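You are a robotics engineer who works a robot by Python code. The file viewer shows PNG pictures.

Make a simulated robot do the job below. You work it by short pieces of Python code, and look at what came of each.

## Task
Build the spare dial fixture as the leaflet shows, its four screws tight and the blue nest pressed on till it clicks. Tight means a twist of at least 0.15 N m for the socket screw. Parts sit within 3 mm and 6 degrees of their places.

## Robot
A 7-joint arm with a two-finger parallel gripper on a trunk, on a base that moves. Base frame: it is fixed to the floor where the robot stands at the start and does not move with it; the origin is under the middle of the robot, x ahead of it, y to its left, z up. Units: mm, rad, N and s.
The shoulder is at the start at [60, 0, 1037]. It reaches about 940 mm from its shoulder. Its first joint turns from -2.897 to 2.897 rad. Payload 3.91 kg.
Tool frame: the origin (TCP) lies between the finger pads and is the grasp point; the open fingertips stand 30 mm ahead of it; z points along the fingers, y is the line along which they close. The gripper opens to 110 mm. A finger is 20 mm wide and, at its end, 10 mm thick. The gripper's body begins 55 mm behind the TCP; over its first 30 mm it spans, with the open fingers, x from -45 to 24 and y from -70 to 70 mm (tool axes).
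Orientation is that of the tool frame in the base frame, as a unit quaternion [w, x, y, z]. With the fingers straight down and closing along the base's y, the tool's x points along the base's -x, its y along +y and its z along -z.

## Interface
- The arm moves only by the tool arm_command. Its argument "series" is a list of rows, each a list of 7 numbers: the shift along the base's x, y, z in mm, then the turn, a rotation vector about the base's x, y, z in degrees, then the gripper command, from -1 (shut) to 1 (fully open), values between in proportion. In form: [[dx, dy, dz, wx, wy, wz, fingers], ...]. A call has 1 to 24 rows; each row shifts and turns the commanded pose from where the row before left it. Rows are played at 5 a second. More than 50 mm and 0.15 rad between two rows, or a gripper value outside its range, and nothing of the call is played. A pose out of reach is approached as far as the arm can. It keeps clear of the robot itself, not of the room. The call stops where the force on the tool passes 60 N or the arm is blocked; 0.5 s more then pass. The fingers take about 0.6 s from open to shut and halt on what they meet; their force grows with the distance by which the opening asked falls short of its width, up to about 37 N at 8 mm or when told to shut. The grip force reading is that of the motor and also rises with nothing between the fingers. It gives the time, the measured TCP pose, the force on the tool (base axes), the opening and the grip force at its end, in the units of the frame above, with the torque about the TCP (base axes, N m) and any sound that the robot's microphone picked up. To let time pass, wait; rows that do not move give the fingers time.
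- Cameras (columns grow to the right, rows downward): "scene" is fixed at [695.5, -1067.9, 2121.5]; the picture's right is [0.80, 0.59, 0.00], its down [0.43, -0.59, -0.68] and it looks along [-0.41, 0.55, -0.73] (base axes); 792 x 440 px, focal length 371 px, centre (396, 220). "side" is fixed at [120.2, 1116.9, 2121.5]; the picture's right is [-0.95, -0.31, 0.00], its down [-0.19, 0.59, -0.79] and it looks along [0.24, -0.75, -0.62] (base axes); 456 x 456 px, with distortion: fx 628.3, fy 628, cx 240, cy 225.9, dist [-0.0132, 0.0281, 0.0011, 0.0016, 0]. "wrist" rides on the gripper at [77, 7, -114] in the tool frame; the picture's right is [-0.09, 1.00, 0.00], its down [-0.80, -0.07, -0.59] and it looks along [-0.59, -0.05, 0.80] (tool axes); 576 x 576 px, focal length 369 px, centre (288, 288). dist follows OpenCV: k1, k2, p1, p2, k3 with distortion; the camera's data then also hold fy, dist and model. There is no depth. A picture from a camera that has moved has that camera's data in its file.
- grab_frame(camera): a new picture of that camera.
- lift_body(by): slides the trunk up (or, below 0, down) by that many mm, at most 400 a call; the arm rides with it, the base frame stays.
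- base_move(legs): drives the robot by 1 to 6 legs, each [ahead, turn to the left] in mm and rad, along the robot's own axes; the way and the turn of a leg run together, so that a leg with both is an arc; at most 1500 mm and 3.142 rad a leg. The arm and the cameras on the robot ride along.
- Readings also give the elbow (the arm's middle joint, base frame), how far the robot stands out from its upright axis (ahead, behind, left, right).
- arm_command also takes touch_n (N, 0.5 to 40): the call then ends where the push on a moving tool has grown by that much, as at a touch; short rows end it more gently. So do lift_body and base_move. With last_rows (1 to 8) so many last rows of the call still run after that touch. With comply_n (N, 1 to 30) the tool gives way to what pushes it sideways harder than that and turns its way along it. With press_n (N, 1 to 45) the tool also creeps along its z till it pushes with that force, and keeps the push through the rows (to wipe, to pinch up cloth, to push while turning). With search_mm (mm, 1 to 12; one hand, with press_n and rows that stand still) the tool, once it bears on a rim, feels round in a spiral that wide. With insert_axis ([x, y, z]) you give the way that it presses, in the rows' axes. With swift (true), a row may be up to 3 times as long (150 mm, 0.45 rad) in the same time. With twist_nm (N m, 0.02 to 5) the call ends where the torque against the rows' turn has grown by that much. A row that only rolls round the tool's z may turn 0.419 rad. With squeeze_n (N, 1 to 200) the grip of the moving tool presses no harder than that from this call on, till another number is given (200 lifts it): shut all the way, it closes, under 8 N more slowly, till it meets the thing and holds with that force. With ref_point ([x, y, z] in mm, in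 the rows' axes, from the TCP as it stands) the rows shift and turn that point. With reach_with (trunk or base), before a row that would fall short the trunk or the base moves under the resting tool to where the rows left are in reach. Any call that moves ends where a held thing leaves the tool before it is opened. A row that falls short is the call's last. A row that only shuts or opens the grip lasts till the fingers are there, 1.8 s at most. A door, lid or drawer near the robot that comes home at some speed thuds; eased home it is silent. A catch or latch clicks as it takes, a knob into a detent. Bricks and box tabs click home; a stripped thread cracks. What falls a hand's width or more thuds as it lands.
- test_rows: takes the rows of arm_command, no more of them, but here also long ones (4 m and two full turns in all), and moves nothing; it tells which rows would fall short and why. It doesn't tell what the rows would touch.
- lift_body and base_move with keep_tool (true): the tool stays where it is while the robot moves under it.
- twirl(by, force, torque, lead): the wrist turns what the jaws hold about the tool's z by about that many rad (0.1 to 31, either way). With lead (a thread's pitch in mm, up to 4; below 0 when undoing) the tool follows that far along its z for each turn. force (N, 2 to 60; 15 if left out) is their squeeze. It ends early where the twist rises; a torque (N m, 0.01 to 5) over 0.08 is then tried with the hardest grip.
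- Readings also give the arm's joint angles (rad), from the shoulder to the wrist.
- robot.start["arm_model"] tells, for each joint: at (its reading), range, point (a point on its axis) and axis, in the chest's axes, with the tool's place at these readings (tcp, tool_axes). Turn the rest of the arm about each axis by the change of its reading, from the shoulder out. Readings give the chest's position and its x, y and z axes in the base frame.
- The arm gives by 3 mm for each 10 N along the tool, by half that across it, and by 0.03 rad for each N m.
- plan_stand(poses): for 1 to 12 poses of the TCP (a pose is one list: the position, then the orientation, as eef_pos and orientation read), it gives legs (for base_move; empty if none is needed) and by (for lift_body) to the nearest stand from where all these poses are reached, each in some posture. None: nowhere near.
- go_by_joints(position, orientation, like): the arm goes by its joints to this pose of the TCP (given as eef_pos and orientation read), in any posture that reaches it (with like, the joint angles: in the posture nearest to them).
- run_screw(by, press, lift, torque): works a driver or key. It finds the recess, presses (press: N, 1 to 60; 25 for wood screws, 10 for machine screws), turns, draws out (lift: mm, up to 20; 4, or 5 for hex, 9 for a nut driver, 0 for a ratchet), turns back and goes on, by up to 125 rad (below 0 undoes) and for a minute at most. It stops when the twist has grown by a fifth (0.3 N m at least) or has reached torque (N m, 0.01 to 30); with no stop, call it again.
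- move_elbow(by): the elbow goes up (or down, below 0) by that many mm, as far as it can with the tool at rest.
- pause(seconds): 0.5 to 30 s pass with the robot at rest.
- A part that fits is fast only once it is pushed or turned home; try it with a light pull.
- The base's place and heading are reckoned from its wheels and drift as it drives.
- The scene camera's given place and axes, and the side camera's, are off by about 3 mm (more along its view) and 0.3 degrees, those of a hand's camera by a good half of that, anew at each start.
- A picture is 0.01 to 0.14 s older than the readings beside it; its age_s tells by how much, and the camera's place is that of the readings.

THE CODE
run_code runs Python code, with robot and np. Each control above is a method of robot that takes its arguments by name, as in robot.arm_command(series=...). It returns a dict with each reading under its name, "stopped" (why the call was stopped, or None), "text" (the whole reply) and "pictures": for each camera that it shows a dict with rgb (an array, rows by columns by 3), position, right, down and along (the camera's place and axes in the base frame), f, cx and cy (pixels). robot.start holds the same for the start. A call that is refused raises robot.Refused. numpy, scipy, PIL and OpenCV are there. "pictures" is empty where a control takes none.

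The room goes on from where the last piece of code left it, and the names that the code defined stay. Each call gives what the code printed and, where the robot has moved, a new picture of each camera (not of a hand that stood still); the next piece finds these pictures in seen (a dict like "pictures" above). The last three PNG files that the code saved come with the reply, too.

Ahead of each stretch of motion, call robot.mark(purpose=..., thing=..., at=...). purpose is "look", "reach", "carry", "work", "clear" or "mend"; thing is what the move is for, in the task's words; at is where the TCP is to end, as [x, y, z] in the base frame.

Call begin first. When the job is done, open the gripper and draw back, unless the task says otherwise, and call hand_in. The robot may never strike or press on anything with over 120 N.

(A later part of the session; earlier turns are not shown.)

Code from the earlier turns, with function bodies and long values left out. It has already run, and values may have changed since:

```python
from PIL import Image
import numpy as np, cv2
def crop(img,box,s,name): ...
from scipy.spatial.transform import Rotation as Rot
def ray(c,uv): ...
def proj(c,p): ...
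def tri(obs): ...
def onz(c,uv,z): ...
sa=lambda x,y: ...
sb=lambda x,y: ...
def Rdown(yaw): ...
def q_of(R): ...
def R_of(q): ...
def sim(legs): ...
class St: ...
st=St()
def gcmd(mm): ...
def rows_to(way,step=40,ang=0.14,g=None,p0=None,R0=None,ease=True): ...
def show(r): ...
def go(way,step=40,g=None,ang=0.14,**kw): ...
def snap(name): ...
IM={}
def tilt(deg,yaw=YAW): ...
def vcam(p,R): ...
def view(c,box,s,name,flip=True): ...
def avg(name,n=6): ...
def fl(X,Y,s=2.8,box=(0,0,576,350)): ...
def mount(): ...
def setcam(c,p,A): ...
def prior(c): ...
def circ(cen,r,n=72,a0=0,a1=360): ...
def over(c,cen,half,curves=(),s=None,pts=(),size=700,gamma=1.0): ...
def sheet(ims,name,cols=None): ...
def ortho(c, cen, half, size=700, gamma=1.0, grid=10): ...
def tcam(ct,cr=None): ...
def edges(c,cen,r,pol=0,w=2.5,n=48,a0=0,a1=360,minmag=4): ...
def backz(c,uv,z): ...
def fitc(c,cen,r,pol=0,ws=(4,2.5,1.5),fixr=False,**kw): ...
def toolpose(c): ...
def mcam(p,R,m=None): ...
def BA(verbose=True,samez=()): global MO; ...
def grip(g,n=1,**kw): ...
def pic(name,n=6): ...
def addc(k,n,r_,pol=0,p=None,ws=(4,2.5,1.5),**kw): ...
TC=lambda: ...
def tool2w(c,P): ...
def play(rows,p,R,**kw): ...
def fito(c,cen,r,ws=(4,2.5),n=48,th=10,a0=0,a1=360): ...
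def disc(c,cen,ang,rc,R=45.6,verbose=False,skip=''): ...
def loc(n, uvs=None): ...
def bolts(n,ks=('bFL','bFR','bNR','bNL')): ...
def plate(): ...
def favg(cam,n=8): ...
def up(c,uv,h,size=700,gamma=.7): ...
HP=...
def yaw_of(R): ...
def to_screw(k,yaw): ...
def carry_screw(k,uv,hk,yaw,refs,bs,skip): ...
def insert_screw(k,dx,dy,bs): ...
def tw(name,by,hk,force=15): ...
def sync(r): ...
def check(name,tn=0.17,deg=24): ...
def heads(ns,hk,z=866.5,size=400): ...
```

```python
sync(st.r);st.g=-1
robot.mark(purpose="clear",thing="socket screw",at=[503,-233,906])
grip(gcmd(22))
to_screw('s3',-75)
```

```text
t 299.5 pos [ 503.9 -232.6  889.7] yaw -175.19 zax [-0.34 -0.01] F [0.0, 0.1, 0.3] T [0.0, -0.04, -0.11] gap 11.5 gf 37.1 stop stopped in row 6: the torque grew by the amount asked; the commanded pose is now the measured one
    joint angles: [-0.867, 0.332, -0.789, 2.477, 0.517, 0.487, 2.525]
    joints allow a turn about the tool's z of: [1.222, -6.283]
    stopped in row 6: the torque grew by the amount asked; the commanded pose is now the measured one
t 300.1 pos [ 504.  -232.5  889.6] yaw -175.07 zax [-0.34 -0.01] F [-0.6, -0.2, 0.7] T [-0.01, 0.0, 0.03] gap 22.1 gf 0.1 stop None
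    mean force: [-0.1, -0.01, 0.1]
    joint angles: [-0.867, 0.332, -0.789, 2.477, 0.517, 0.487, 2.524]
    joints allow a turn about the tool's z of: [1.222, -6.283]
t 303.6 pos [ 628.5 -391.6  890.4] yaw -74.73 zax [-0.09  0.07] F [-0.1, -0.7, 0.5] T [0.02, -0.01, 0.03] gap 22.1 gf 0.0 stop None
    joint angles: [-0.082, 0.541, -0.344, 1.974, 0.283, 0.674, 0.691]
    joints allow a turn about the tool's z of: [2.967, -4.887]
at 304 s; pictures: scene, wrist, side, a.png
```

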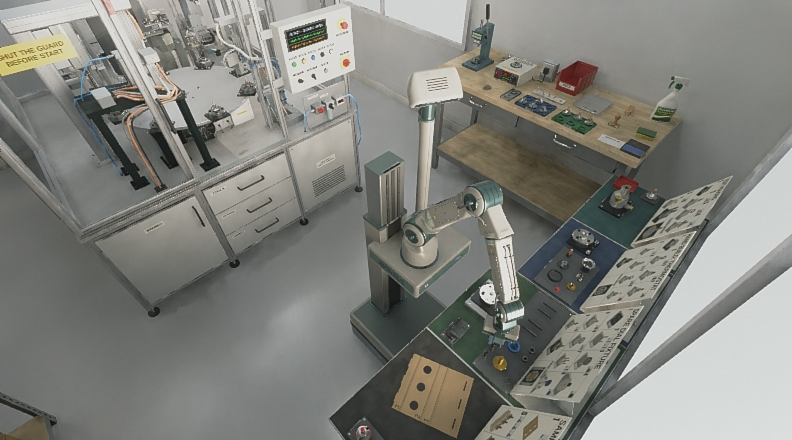

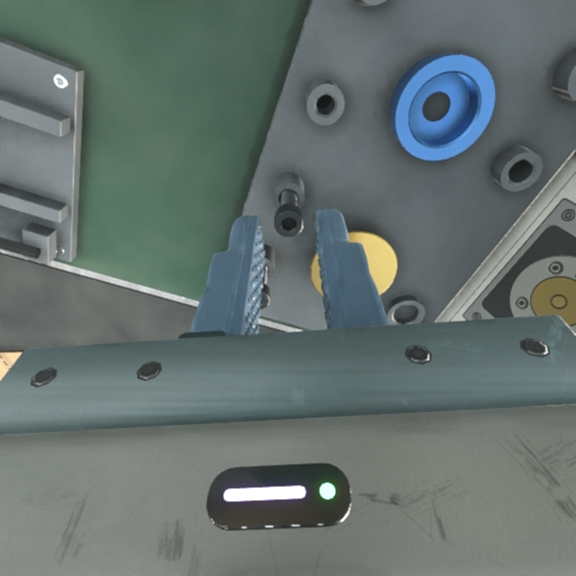

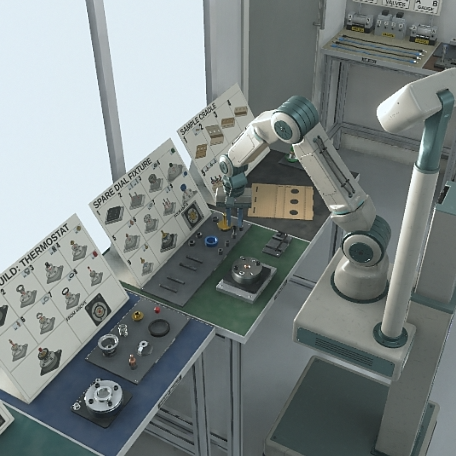

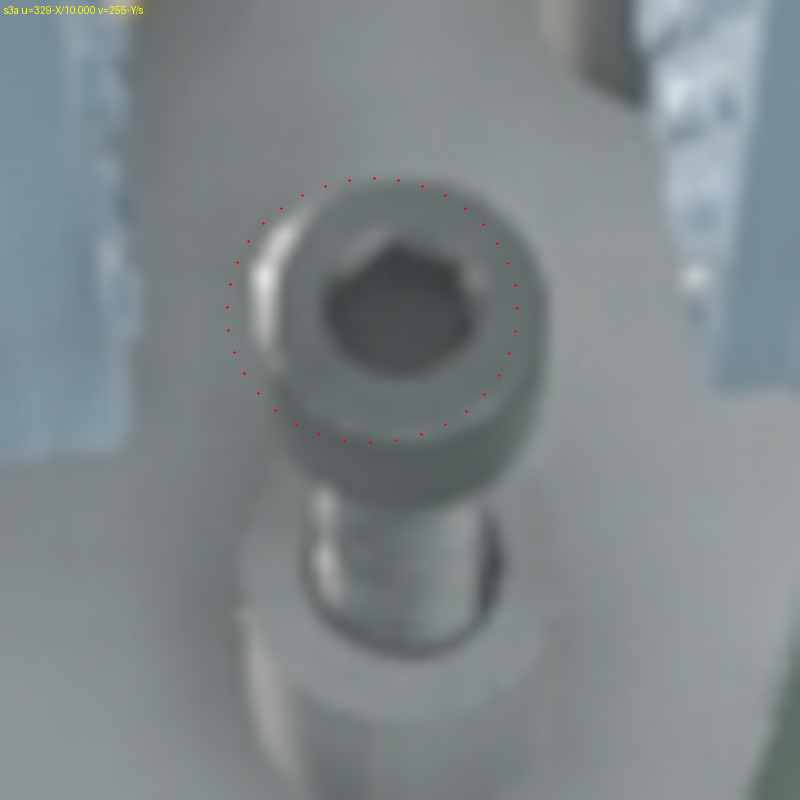

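```python
carry_screw('s3',(288.9,224.5),'NL',0,[('blue',21.7)],('bFL','bNR','bNL'),'ABC134'[0:0]+'ABC13')
```

```text
blue s3a [ 690.03 -339.8   821.34] r 21.63 res 0.04 n 48
s3a true [ 630.04 -391.92  889.34] corr [ 1.12  0.3  -0.11  0.   -0.    0.01] res {'s3': 0.3, 'blue': 0.1} true-cmd [-0.05 -0.08 -0.66]
[ 629.97 -391.83  851.  ] [ 629.85 -391.97  874.66]
t 304.4 pos [ 630.1 -392.3  873.5] yaw -74.79 zax [-0.09  0.07] F [0.0, -0.8, 0.4] T [0.0, 0.01, -0.01] gap 22.1 gf 0.1 stop None
    joint angles: [-0.072, 0.569, -0.33, 1.983, 0.298, 0.637, 0.681]
    joints allow a turn about the tool's z of: [2.967, -4.887]
t 304.9 pos [ 629.9 -392.4  873.3] yaw -74.79 zax [-0.09  0.07] F [0.1, -0.7, 0.0] T [-0.06, 0.06, -0.02] gap 11.4 gf 37.2 stop None
    mean force: [-0.09, -0.06, 0.2]
    joint angles: [-0.072, 0.569, -0.33, 1.983, 0.298, 0.637, 0.681]
    joints allow a turn about the tool's z of: [2.967, -4.887]
t 308.1 pos [ 512.5 -185.7  932.4] yaw 0.11 zax [-0.23  0.11] F [0.0, -0.3, 0.8] T [0.02, 0.03, 0.02] gap 11.4 gf 36.8 stop None
    joint angles: [-0.33, 0.147, -0.033, 2.416, 0.014, 0.585, 0.112]
    joints allow a turn about the tool's z of: [4.014, -3.316]
none bFL s3c
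   bNR s3c [ 471.49 -273.31  816.29] r 5.49 res 0.09 n 42
   bNL s3c [ 496.15 -137.7   816.3 ] r 5.57 res 0.06 n 48
s3c true [ 511.55 -185.84  932.65] corr [-0.32  0.2   0.14  0.01  0.01 -0.01] res {'bNR': 0.1, 'bNL': 0.1} true-cmd [-0.25  0.44 -0.35]
s3c centre 530.90 -214.06 ang 79.86 scale 1.0164 res [0. 0.] rim (array([ 531.05, -213.87,  858.5 ]), np.float64(45.33112389176929))
tip [ 511.29 -185.67  864.65] hole [ 511.8  -186.28  858.5 ]
at 308 s; pictures: scene, wrist, side, a.png
```

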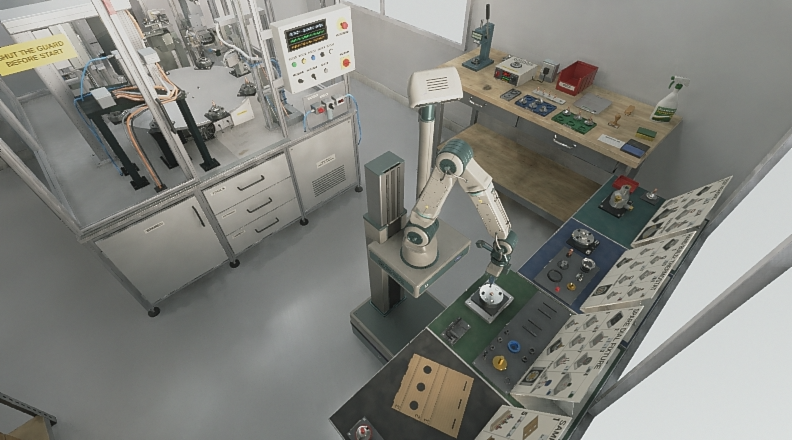

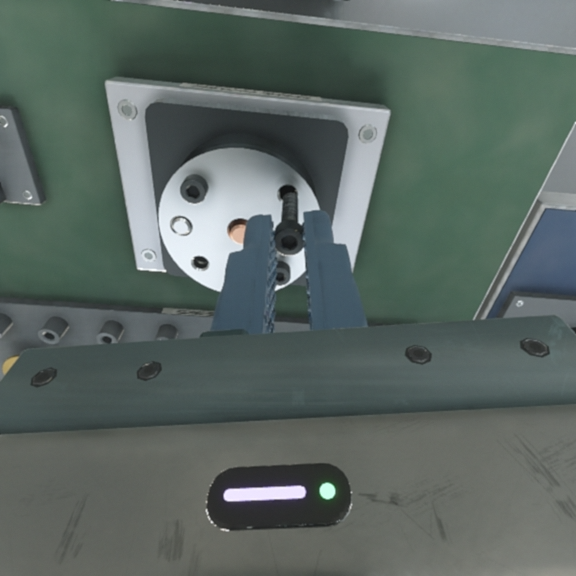

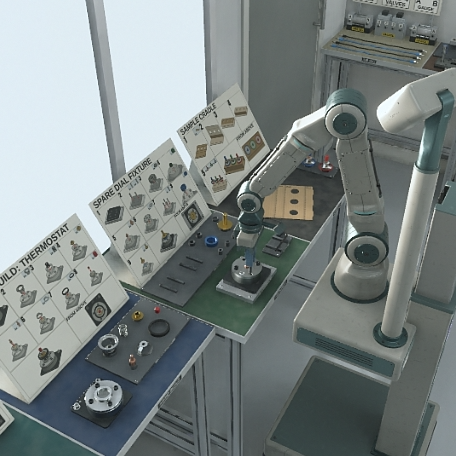

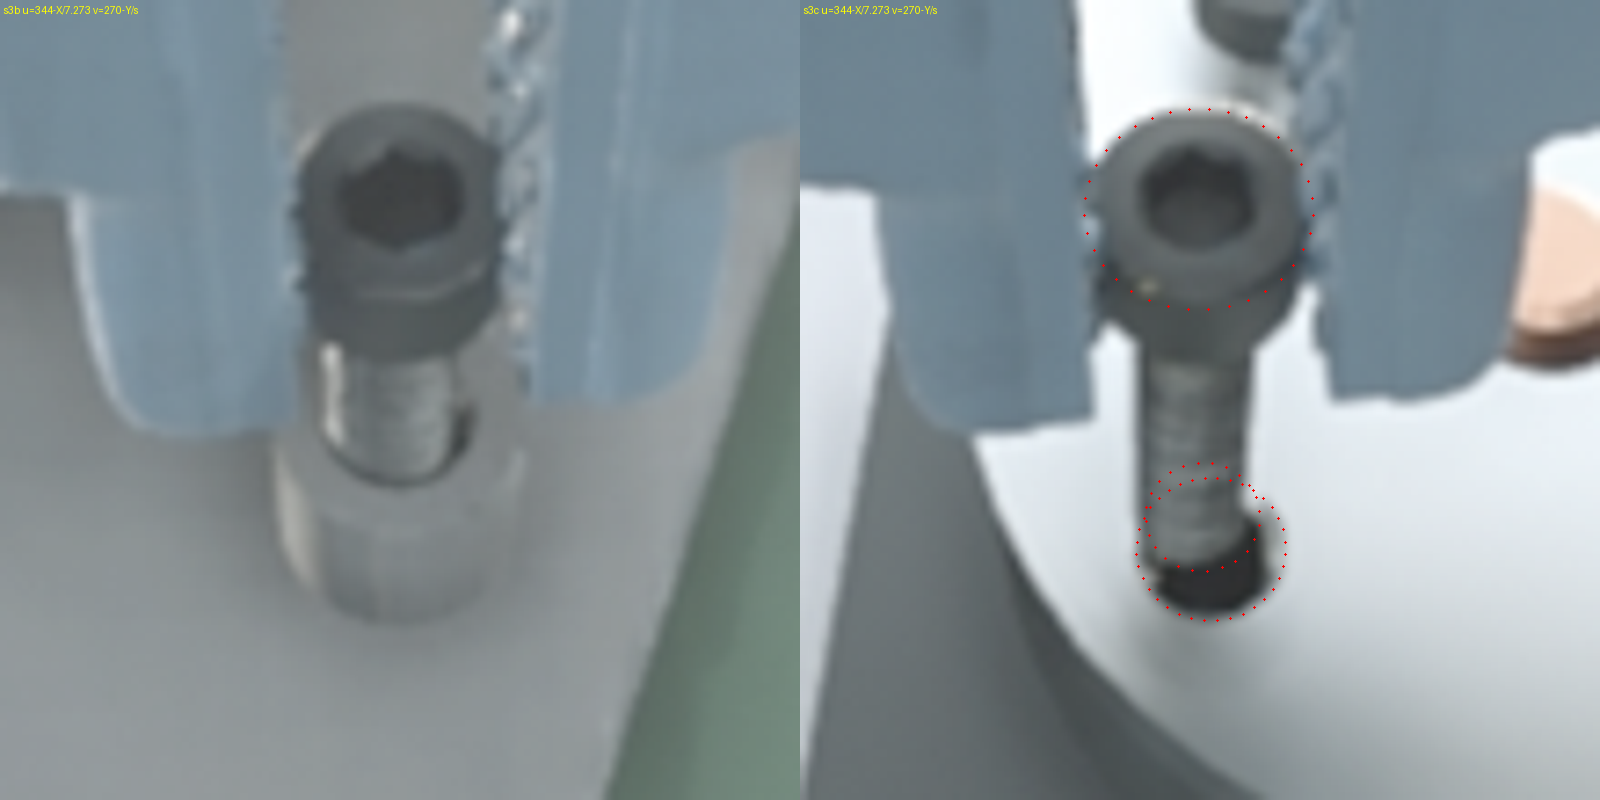

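```python
p=insert_screw('s3',0,-1.1,('bFR','bNR','bNL'))
if p[2]<896: r=tw('s3e',31,'NL',force=25)
```

```text
t 312.5 pos [ 511.8 -185.7  893.9] yaw -0.11 zax [-0.23  0.11] F [0.9, 0.6, -0.2] T [-0.02, 0.0, 0.01] gap 11.4 gf 37.2 stop stopped in row 20: the force on the tool changed by as much as was asked; the commanded pose now lies on the row's line, as far along as the tool got
    joint angles: [-0.323, 0.248, -0.03, 2.443, 0.024, 0.454, 0.101]
    joints allow a turn about the tool's z of: [4.014, -4.363]
    stopped in row 20: the force on the tool changed by as much as was asked; the commanded pose now lies on the row's line, as far along as the tool got
   bFR s3d [ 565.6  -289.81  816.3 ] r 4.72 res 0.08 n 34
   bNR s3d [ 470.63 -272.66  816.29] r 5.04 res 0.12 n 39
   bNL s3d [ 495.44 -136.98  816.3 ] r 5.37 res 0.19 n 43
s3d true [ 512.25 -186.47  894.09] corr [ 0.37 -0.47  0.03 -0.    0.   -0.02] res {'bFR': 0.6, 'bNR': 0.4, 'bNL': 0.1} true-cmd [0.45 0.91 0.24]
head [ 512.17 -186.4   868.09]
t 369.0 pos [ 512.5 -186.   890.1] yaw 149.15 zax [0.66 0.65] F [0.6, 1.1, -0.2] T [0.0, -0.02, -0.01] gap 19.8 gf 0.0 stop None
    mean force: [0.02, 0.05, 0.26]
    joint angles: [-1.236, 0.475, -1.073, 2.456, 0.822, 0.597, 2.995]
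    fingers rolled: 28.798
    strokes: 10
   bFL s3e [ 590.08 -154.57  816.32] r 4.93 res 0.13 n 32
   bNR s3e [ 470.92 -271.97  816.29] r 4.77 res 0.05 n 43
s3e true [ 512.53 -186.66  890.34] corr [ 0.16 -0.72  0.66 -0.   -0.02  0.13] res {'bFL': 0.5, 'bNR': 0.7} true-cmd [ 0.03 -0.66  0.24]
at 369 s; pictures: scene, wrist, side, a.png
```

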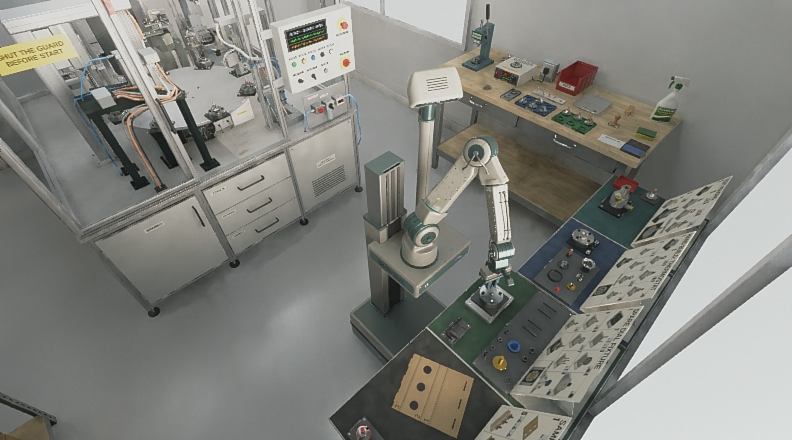

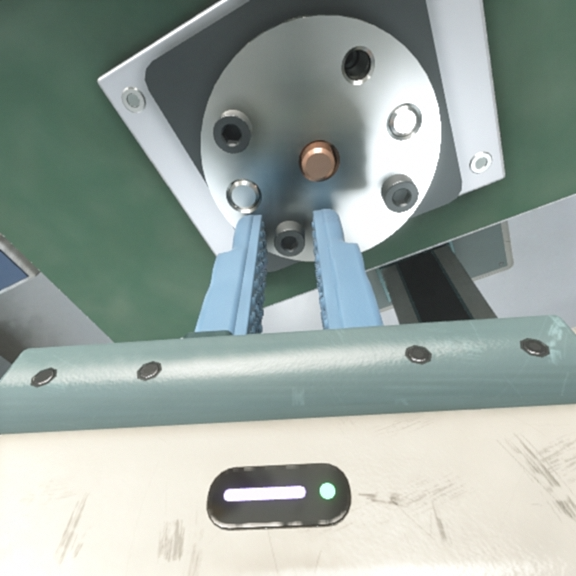

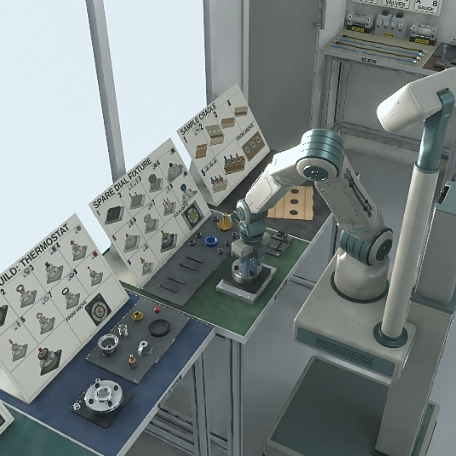

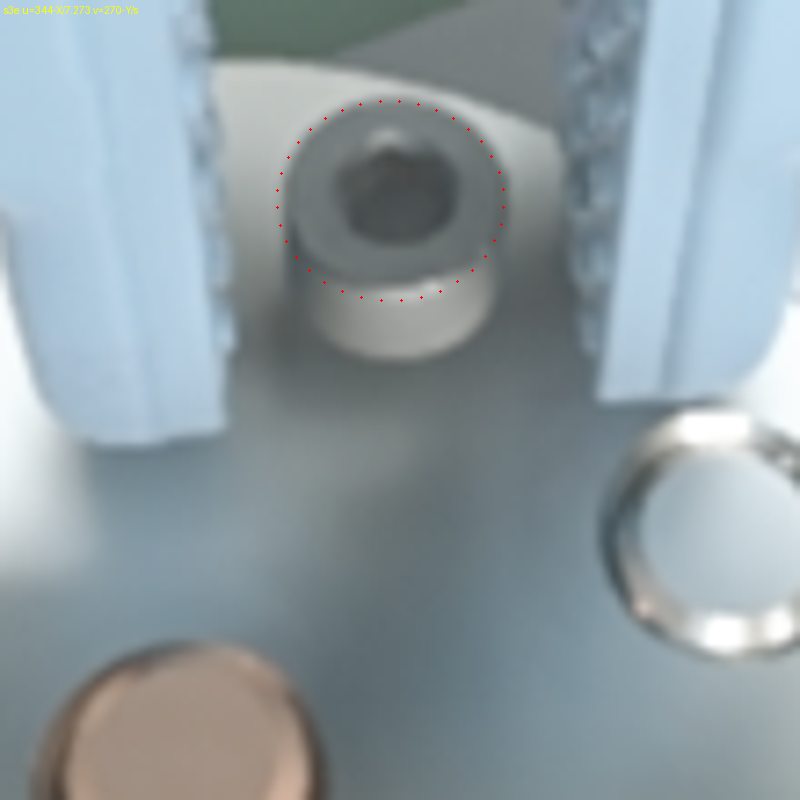

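```python
r=tw('s3f',16,'NL',force=37)
```

```text
t 381.0 pos [ 512.1 -185.4  889.7] yaw -126.41 zax [0.41 0.46] F [-0.2, -0.5, 0.1] T [0.0, 0.02, 0.02] gap 19.8 gf 0.1 stop it turns too hard, or the strokes slip, at about 0.21 N m
    mean force: [0.23, -0.18, 0.08]
    joint angles: [-0.904, 0.318, -0.672, 2.456, 0.466, 0.466, 1.871]
    fingers rolled: 1.484
    strokes: 3
    stopped: it turns too hard, or the strokes slip, at about 0.21 N m
   bFL s3f [ 590.17 -154.36  816.32] r 5.47 res 0.04 n 32
   bFR s3f [ 565.06 -290.63  816.3 ] r 4.86 res 0.15 n 38
   bNL s3f [ 495.83 -137.35  816.3 ] r 4.68 res 0.05 n 44
s3f true [ 511.59 -186.28  889.83] corr [ 0.11 -0.17 -0.15  0.01  0.    0.03] res {'bFR': 0.7, 'bFL': 0.5, 'bNL': 0.4} true-cmd [-0.51 -0.88  0.13]
at 381 s; pictures: scene, wrist, side, a.png
```

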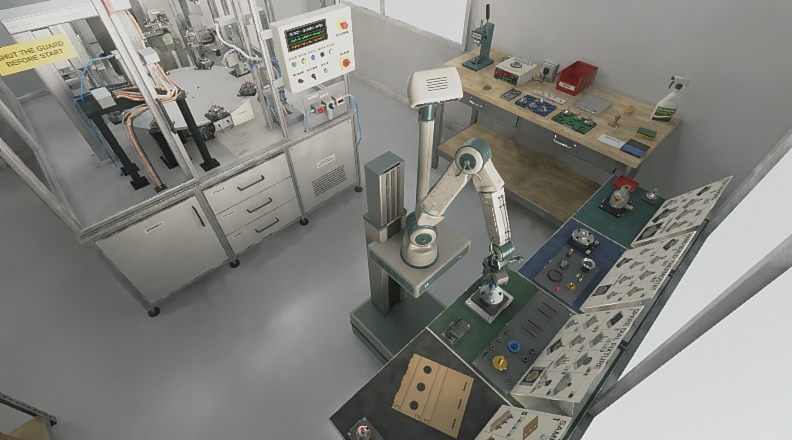

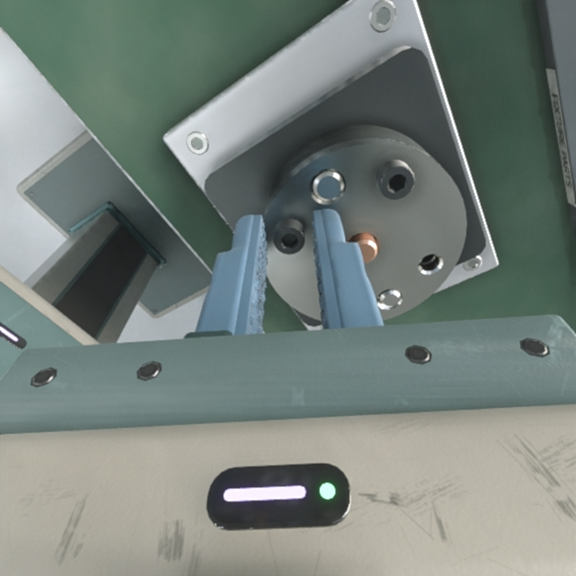

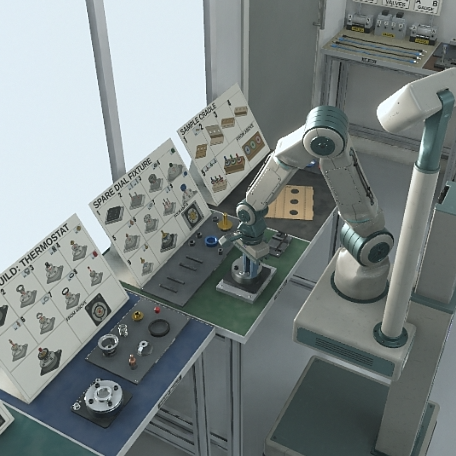

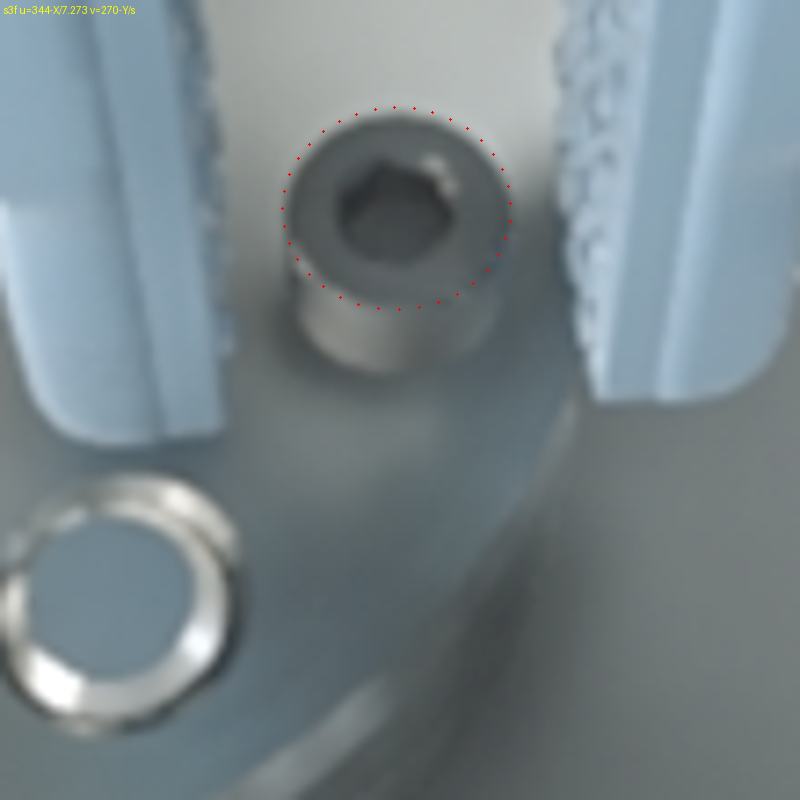

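```python
robot.mark(purpose="clear",thing="socket screw",at=[512,-186,906])
to_screw('s4',-112)
```

```text
t 383.9 pos [ 621.7 -437.4  889.4] yaw -112.02 zax [0.03 0.16] F [0.2, 0.0, 0.7] T [0.05, 0.0, -0.04] gap 22.5 gf 0.0 stop None
    joint angles: [-0.164, 0.613, -0.585, 1.937, 0.492, 0.738, 1.073]
    joints allow a turn about the tool's z of: [2.443, -5.411]
at 384 s; pictures: scene, wrist, side, a.png
```

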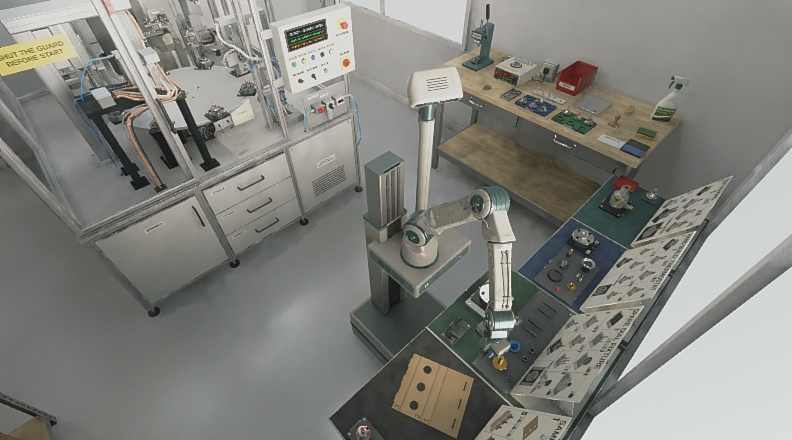

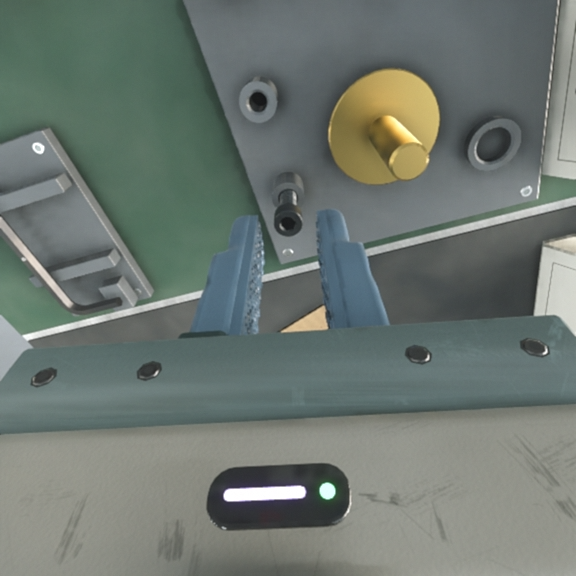

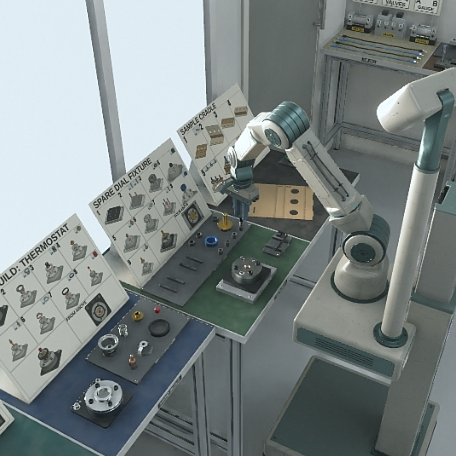

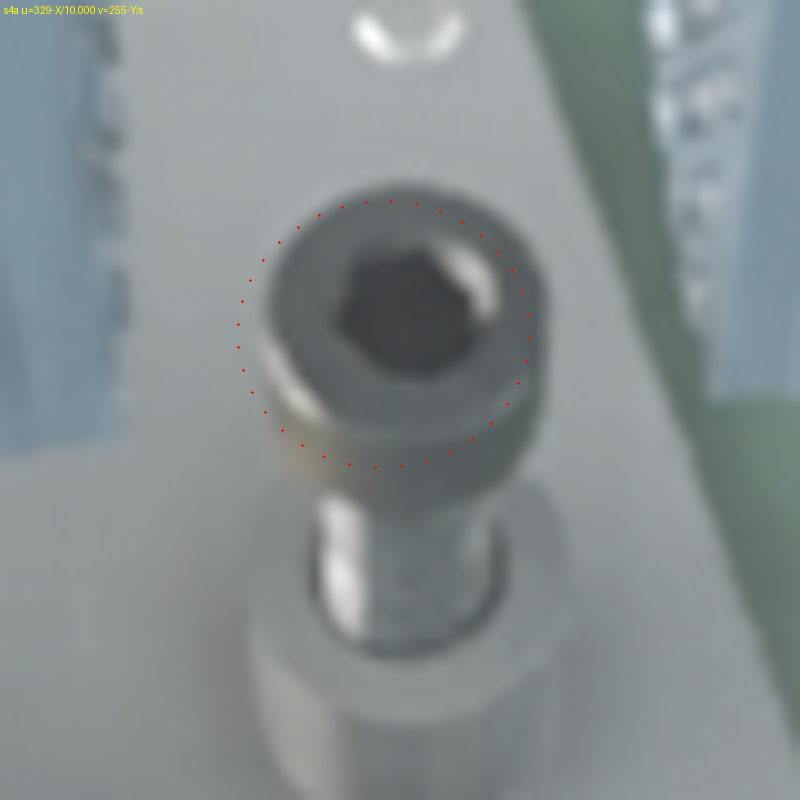

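```python
carry_screw('s4',(288.1,224.3),'FR',-10,[('goldD',25)],('bFL','bNR','bNL'),'C1234')
```

```text
goldD s4a [ 674.22 -428.2   822.78] r 24.80 res 0.15 n 43
s4a true [ 621.94 -437.79  888.33] corr [ 0.93 -0.16 -1.33 -0.01  0.01 -0.01] res {'goldD': 0.4, 's4': 0.7} true-cmd [-0.27 -0.93 -1.67]
[ 621.9  -436.98  851.  ] [ 621.98 -436.29  875.67]
t 384.7 pos [ 621.6 -435.8  876. ] yaw -112.02 zax [0.03 0.16] F [-0.3, 0.7, 0.5] T [0.0, -0.01, -0.02] gap 22.5 gf 0.1 stop None
    joint angles: [-0.15, 0.635, -0.565, 1.946, 0.513, 0.707, 1.056]
    joints allow a turn about the tool's z of: [2.443, -5.411]
t 385.3 pos [ 621.6 -435.8  876. ] yaw -112.02 zax [0.03 0.16] F [0.9, 0.8, -0.2] T [-0.02, -0.04, -0.02] gap 11.6 gf 37.3 stop None
    mean force: [-0.01, 0.12, 0.17]
    joint angles: [-0.15, 0.635, -0.565, 1.944, 0.513, 0.709, 1.058]
    joints allow a turn about the tool's z of: [2.443, -5.411]
t 388.8 pos [ 548.9 -239.4  932.6] yaw -9.87 zax [-0.11  0.01] F [-0.4, -0.3, 0.1] T [0.0, -0.01, 0.0] gap 11.6 gf 37.0 stop None
    joint angles: [-0.335, 0.22, -0.225, 2.311, 0.084, 0.62, 0.047]
    joints allow a turn about the tool's z of: [4.014, -4.189]
   bFL s4c [ 590.36 -153.75  816.32] r 4.59 res 0.09 n 31
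   bNR s4c [ 471.32 -272.36  816.29] r 5.53 res 0.04 n 39
   bNL s4c [ 495.79 -136.81  816.3 ] r 5.57 res 0.07 n 28
s4c true [ 548.48 -241.35  933.27] corr [-0.08 -0.69  0.1  -0.02  0.01 -0.03] res {'bFL': 0.3, 'bNR': 0.2, 'bNL': 0.4} true-cmd [-1.22  0.17  0.27]
s4c centre 530.72 -213.75 ang 79.60 scale 0.9997 res [0. 0.] rim (array([ 530.66, -213.72,  858.5 ]), np.float64(45.14266244518145))
tip [ 548.32 -241.36  865.27] hole [ 549.7  -241.52  858.5 ]
at 389 s; pictures: scene, wrist, side, a.png
```

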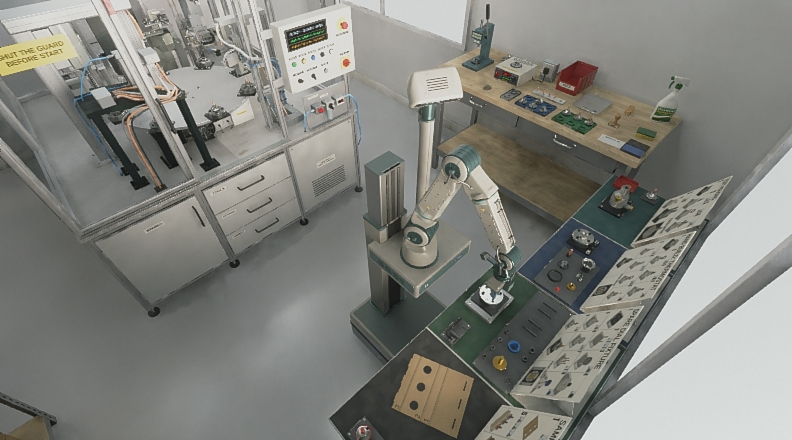

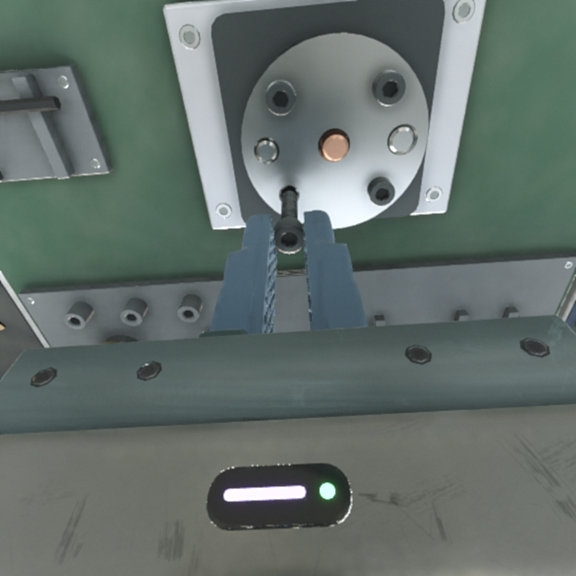

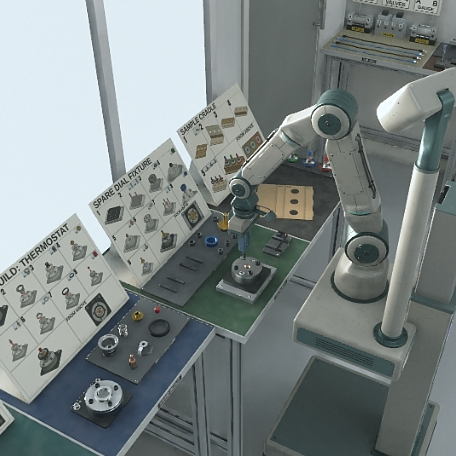

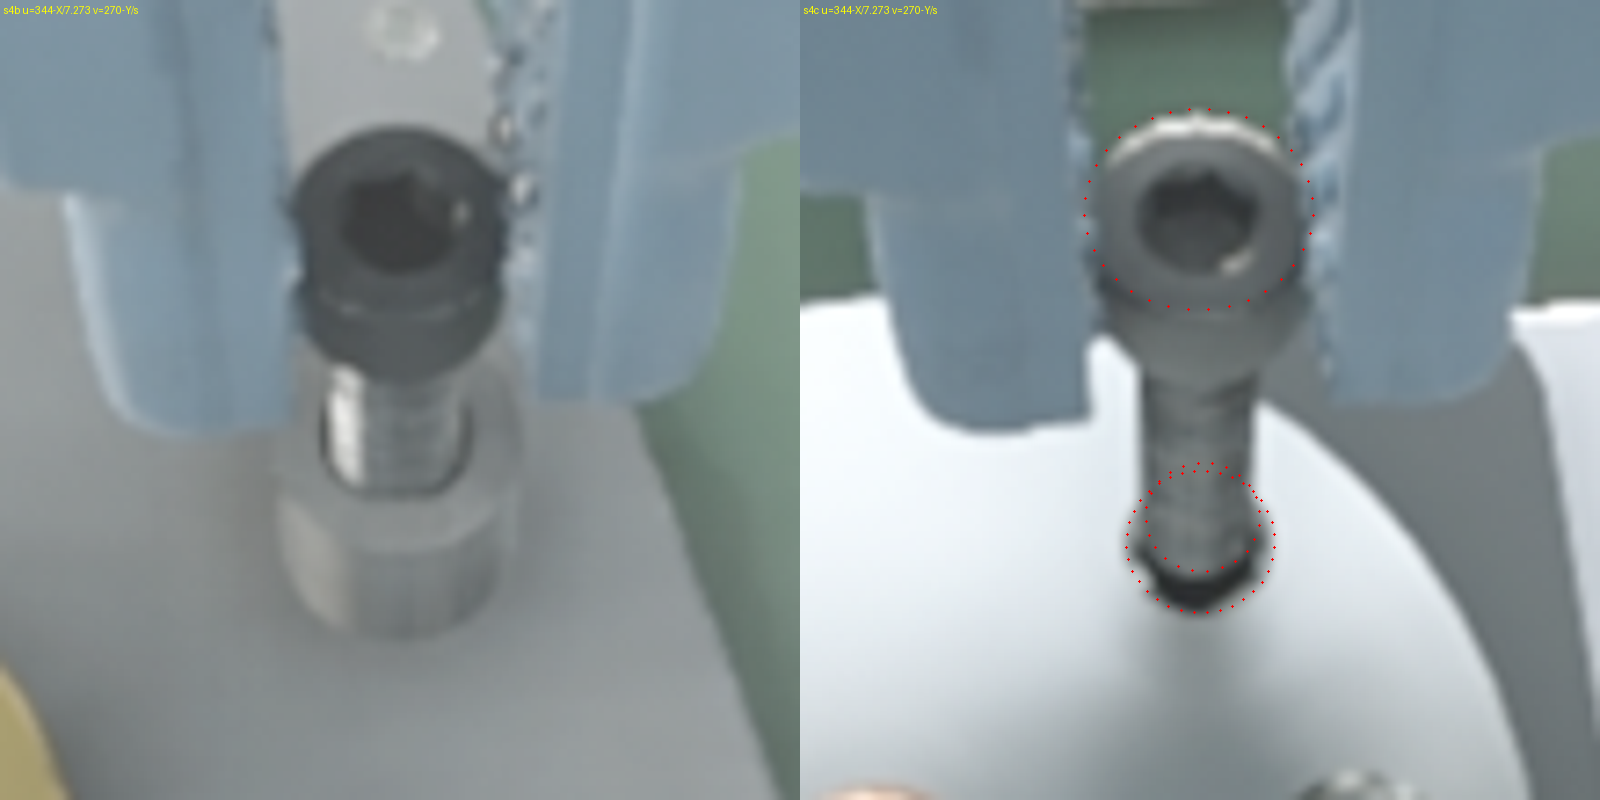

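```python
p=insert_screw('s4',1.0,-.1,('bFR','bNR','bFL'))
if p[2]<897.5: r=tw('s4e',13.3,'FR',force=25)
```

```text
t 393.0 pos [ 550.4 -240.2  897.4] yaw -9.98 zax [0. 0.] F [0.1, 0.6, 0.9] T [-0.03, -0.02, -0.02] gap 11.6 gf 36.8 stop stopped in row 19: the force on the tool changed by as much as was asked; the commanded pose now lies on the row's line, as far along as the tool got
    joint angles: [-0.309, 0.312, -0.201, 2.334, 0.126, 0.506, 0.01]
    joints allow a turn about the tool's z of: [4.014, -4.189]
    stopped in row 19: the force on the tool changed by as much as was asked; the commanded pose now lies on the row's line, as far along as the tool got
   bFR s4d [ 565.08 -290.8   816.3 ] r 4.53 res 0.10 n 30
   bNR s4d [ 471.59 -273.45  816.29] r 5.51 res 0.04 n 42
   bFL s4d [ 590.96 -154.95  816.32] r 5.25 res 0.15 n 36
s4d true [ 550.05 -241.21  897.43] corr [-0.38  0.42  0.07 -0.02  0.01  0.05] res {'bFR': 1.3, 'bFL': 0.5, 'bNR': 0.3} true-cmd [-0.65  0.41  0.06]
head [ 550.02 -241.23  871.43]
t 422.7 pos [ 550.2 -240.2  894.2] yaw -52.31 zax [-0.25 -0.26] F [0.1, -1.0, 0.4] T [0.01, 0.01, 0.0] gap 20.8 gf 0.1 stop None
    mean force: [0.22, 0.01, 0.11]
    joint angles: [-0.428, 0.33, -0.332, 2.334, 0.209, 0.508, 0.668]
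    fingers rolled: 13.299
    strokes: 6
   bFL s4e [ 590.58 -154.08  816.32] r 4.71 res 0.04 n 48
   bNR s4e [ 471.25 -273.01  816.29] r 4.93 res 0.14 n 46
s4e true [ 550.   -241.49  893.49] corr [-0.21 -0.41 -0.4  -0.01  0.   -0.01] res {'bFL': 0.1, 'bNR': 0.1} true-cmd [-0.2  -1.29 -0.71]
at 423 s; pictures: scene, wrist, side, a.png
```

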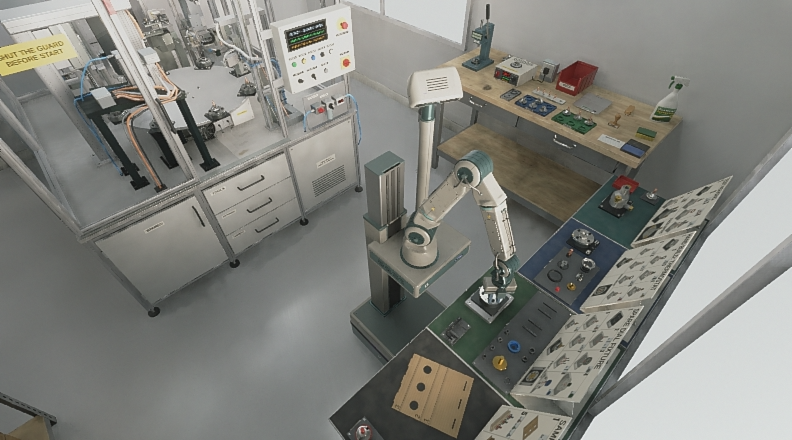

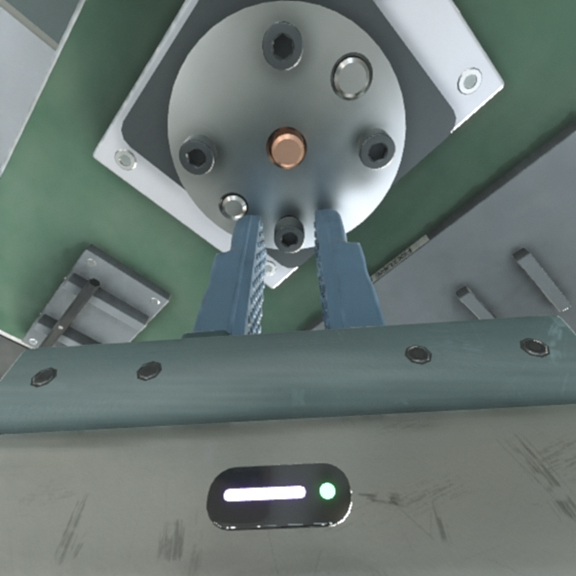

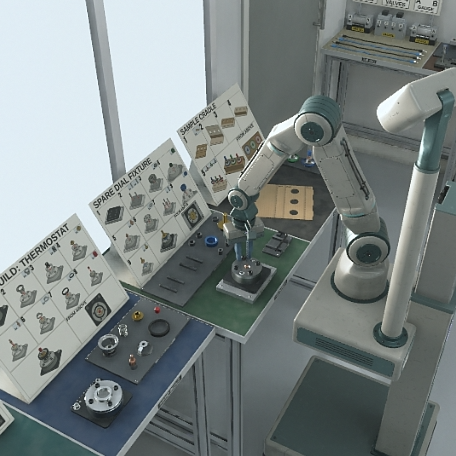

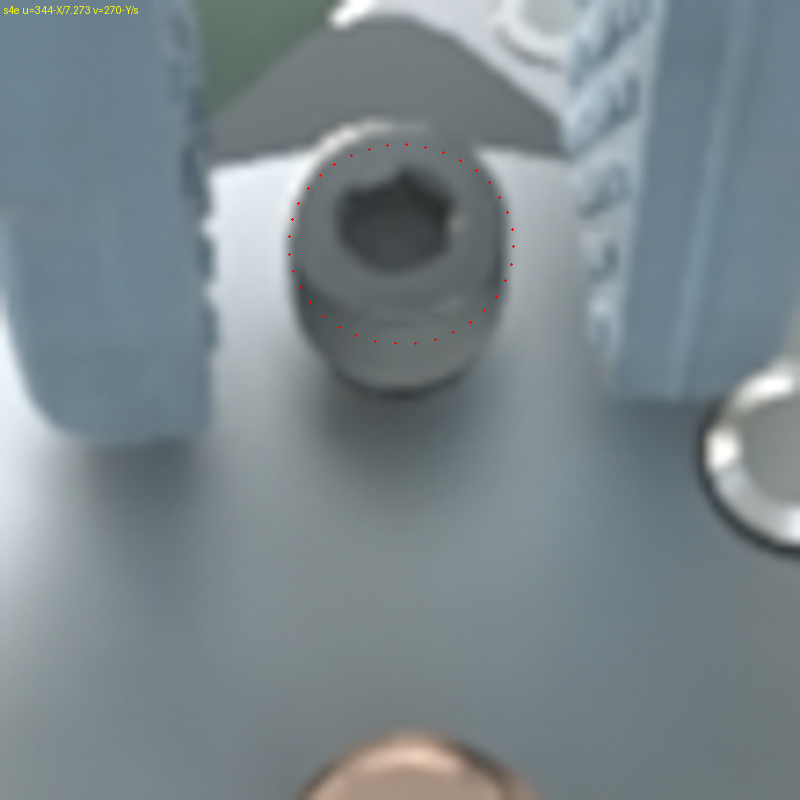

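```python
go([(st.p+[-.1,0,-1.4],st.R)])
grip(-1,squeeze_n=25)
r=go([(st.p+[0,0,-.3],tilt(0,-135))],ang=.14,twist_nm=0.025)
r=tw('s4f',26,'FR',force=37)
```

```text
t 423.3 pos [ 549.  -241.5  891.5] yaw -52.21 zax [-0.25 -0.26] F [0.6, 0.4, 0.4] T [-0.03, -0.01, 0.02] gap 20.8 gf 0.1 stop None
    joint angles: [-0.424, 0.332, -0.33, 2.337, 0.211, 0.503, 0.665]
    joints allow a turn about the tool's z of: [3.316, -5.061]
t 424.2 pos [ 550.7 -240.9  892.9] yaw -52.21 zax [-0.25 -0.26] F [0.3, -0.2, 1.3] T [0.0, -0.03, 0.0] gap 12.0 gf 21.4 stop None
    mean force: [0.63, 0.53, -0.14]
    joint angles: [-0.424, 0.332, -0.328, 2.335, 0.213, 0.501, 0.665]
    joints allow a turn about the tool's z of: [3.316, -5.061]
t 427.2 pos [ 550.4 -240.9  892.6] yaw -135.23 zax [-0.21 -0.09] F [-2.0, -0.1, -0.6] T [-0.01, -0.01, -0.02] gap 11.9 gf 20.8 stop None
    joint angles: [-0.728, 0.393, -0.677, 2.337, 0.473, 0.546, 1.864]
    joints allow a turn about the tool's z of: [1.745, -6.283]
t 465.8 pos [ 549.8 -240.2  889.7] yaw -91.29 zax [-0.49 -0.64] F [0.4, 0.4, 0.4] T [0.0, 0.03, -0.02] gap 19.3 gf 0.0 stop it turns too hard, or the strokes slip, at about 0.21 N m
    mean force: [-0.13, 0.62, 0.3]
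    joint angles: [-0.51, 0.351, -0.415, 2.334, 0.264, 0.504, 1.307]
    fingers rolled: 15.778
    strokes: 7
    stopped: it turns too hard, or the strokes slip, at about 0.21 N m
   bNR s4f [ 471.02 -272.95  816.29] r 5.71 res 0.09 n 42
s4f true [ 549.8  -240.67  890.13] corr [ 0.11 -0.16  0.04 -0.   -0.    0.  ] res {'bNR': 0.1} true-cmd [-0.   -0.47  0.43]
at 466 s; pictures: scene, wrist, side, a.png
```

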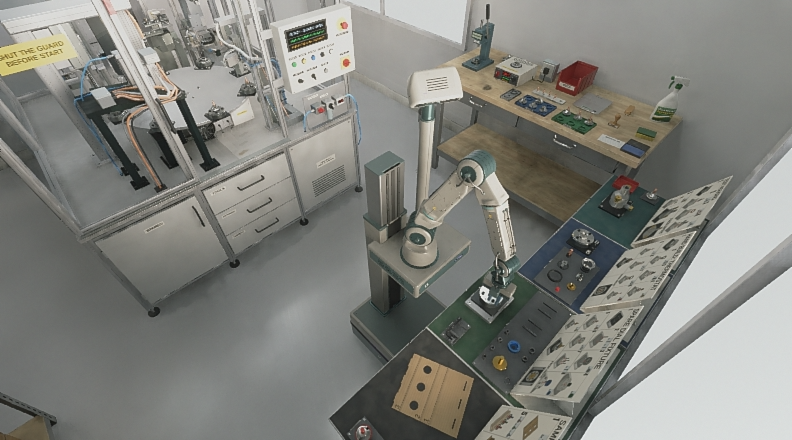

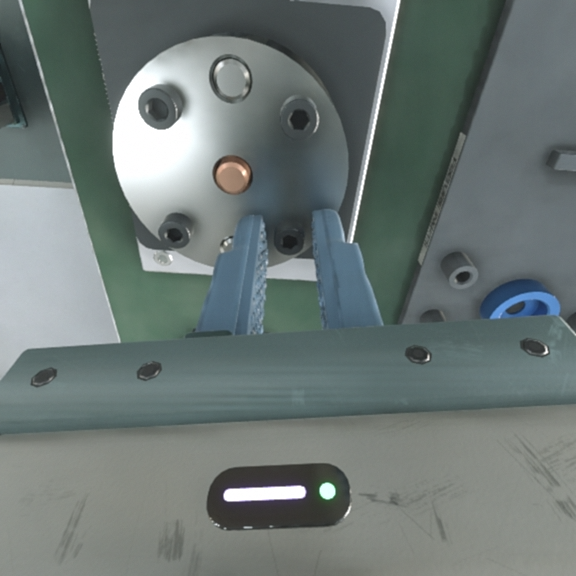

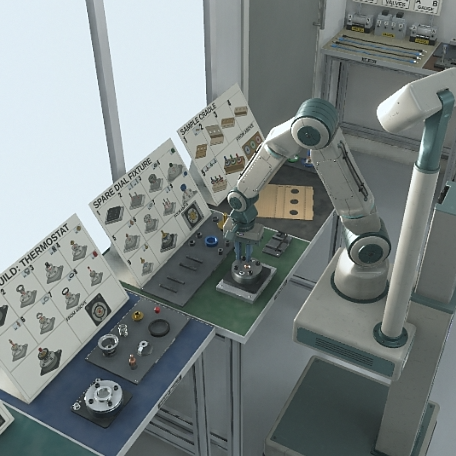

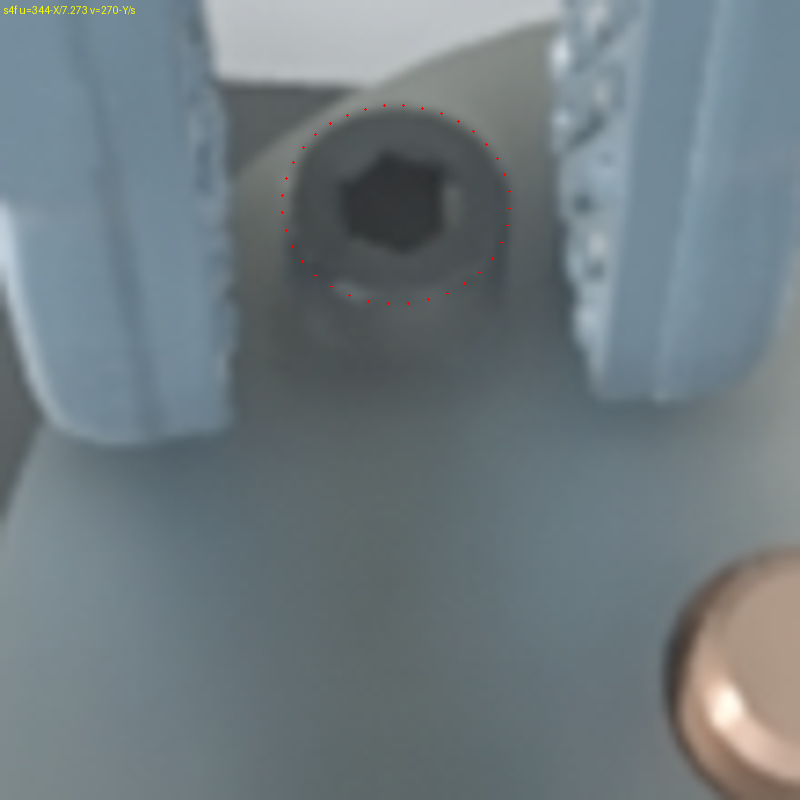

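```python
sheet(heads(['s2f','s2g','s2h','s3e','s4d','s4e'],'NR',size=260)+heads(['s1f','s1h','s2f','s3f','s4e','s4f'],'FL',size=260)+heads(['s3e','s3f','s4c','s4d','s4e','s4f'],'NL',size=260),'a.png',6)
sheet([over(IM['s4f'],(230,160),130,[circ(HP[k]+[0,0,z],6.5,24) for k in HP for z in (0,8)],size=1200,gamma=.7)],'b.png')
```

```text
at 466 s; pictures: a.png, b.png
```

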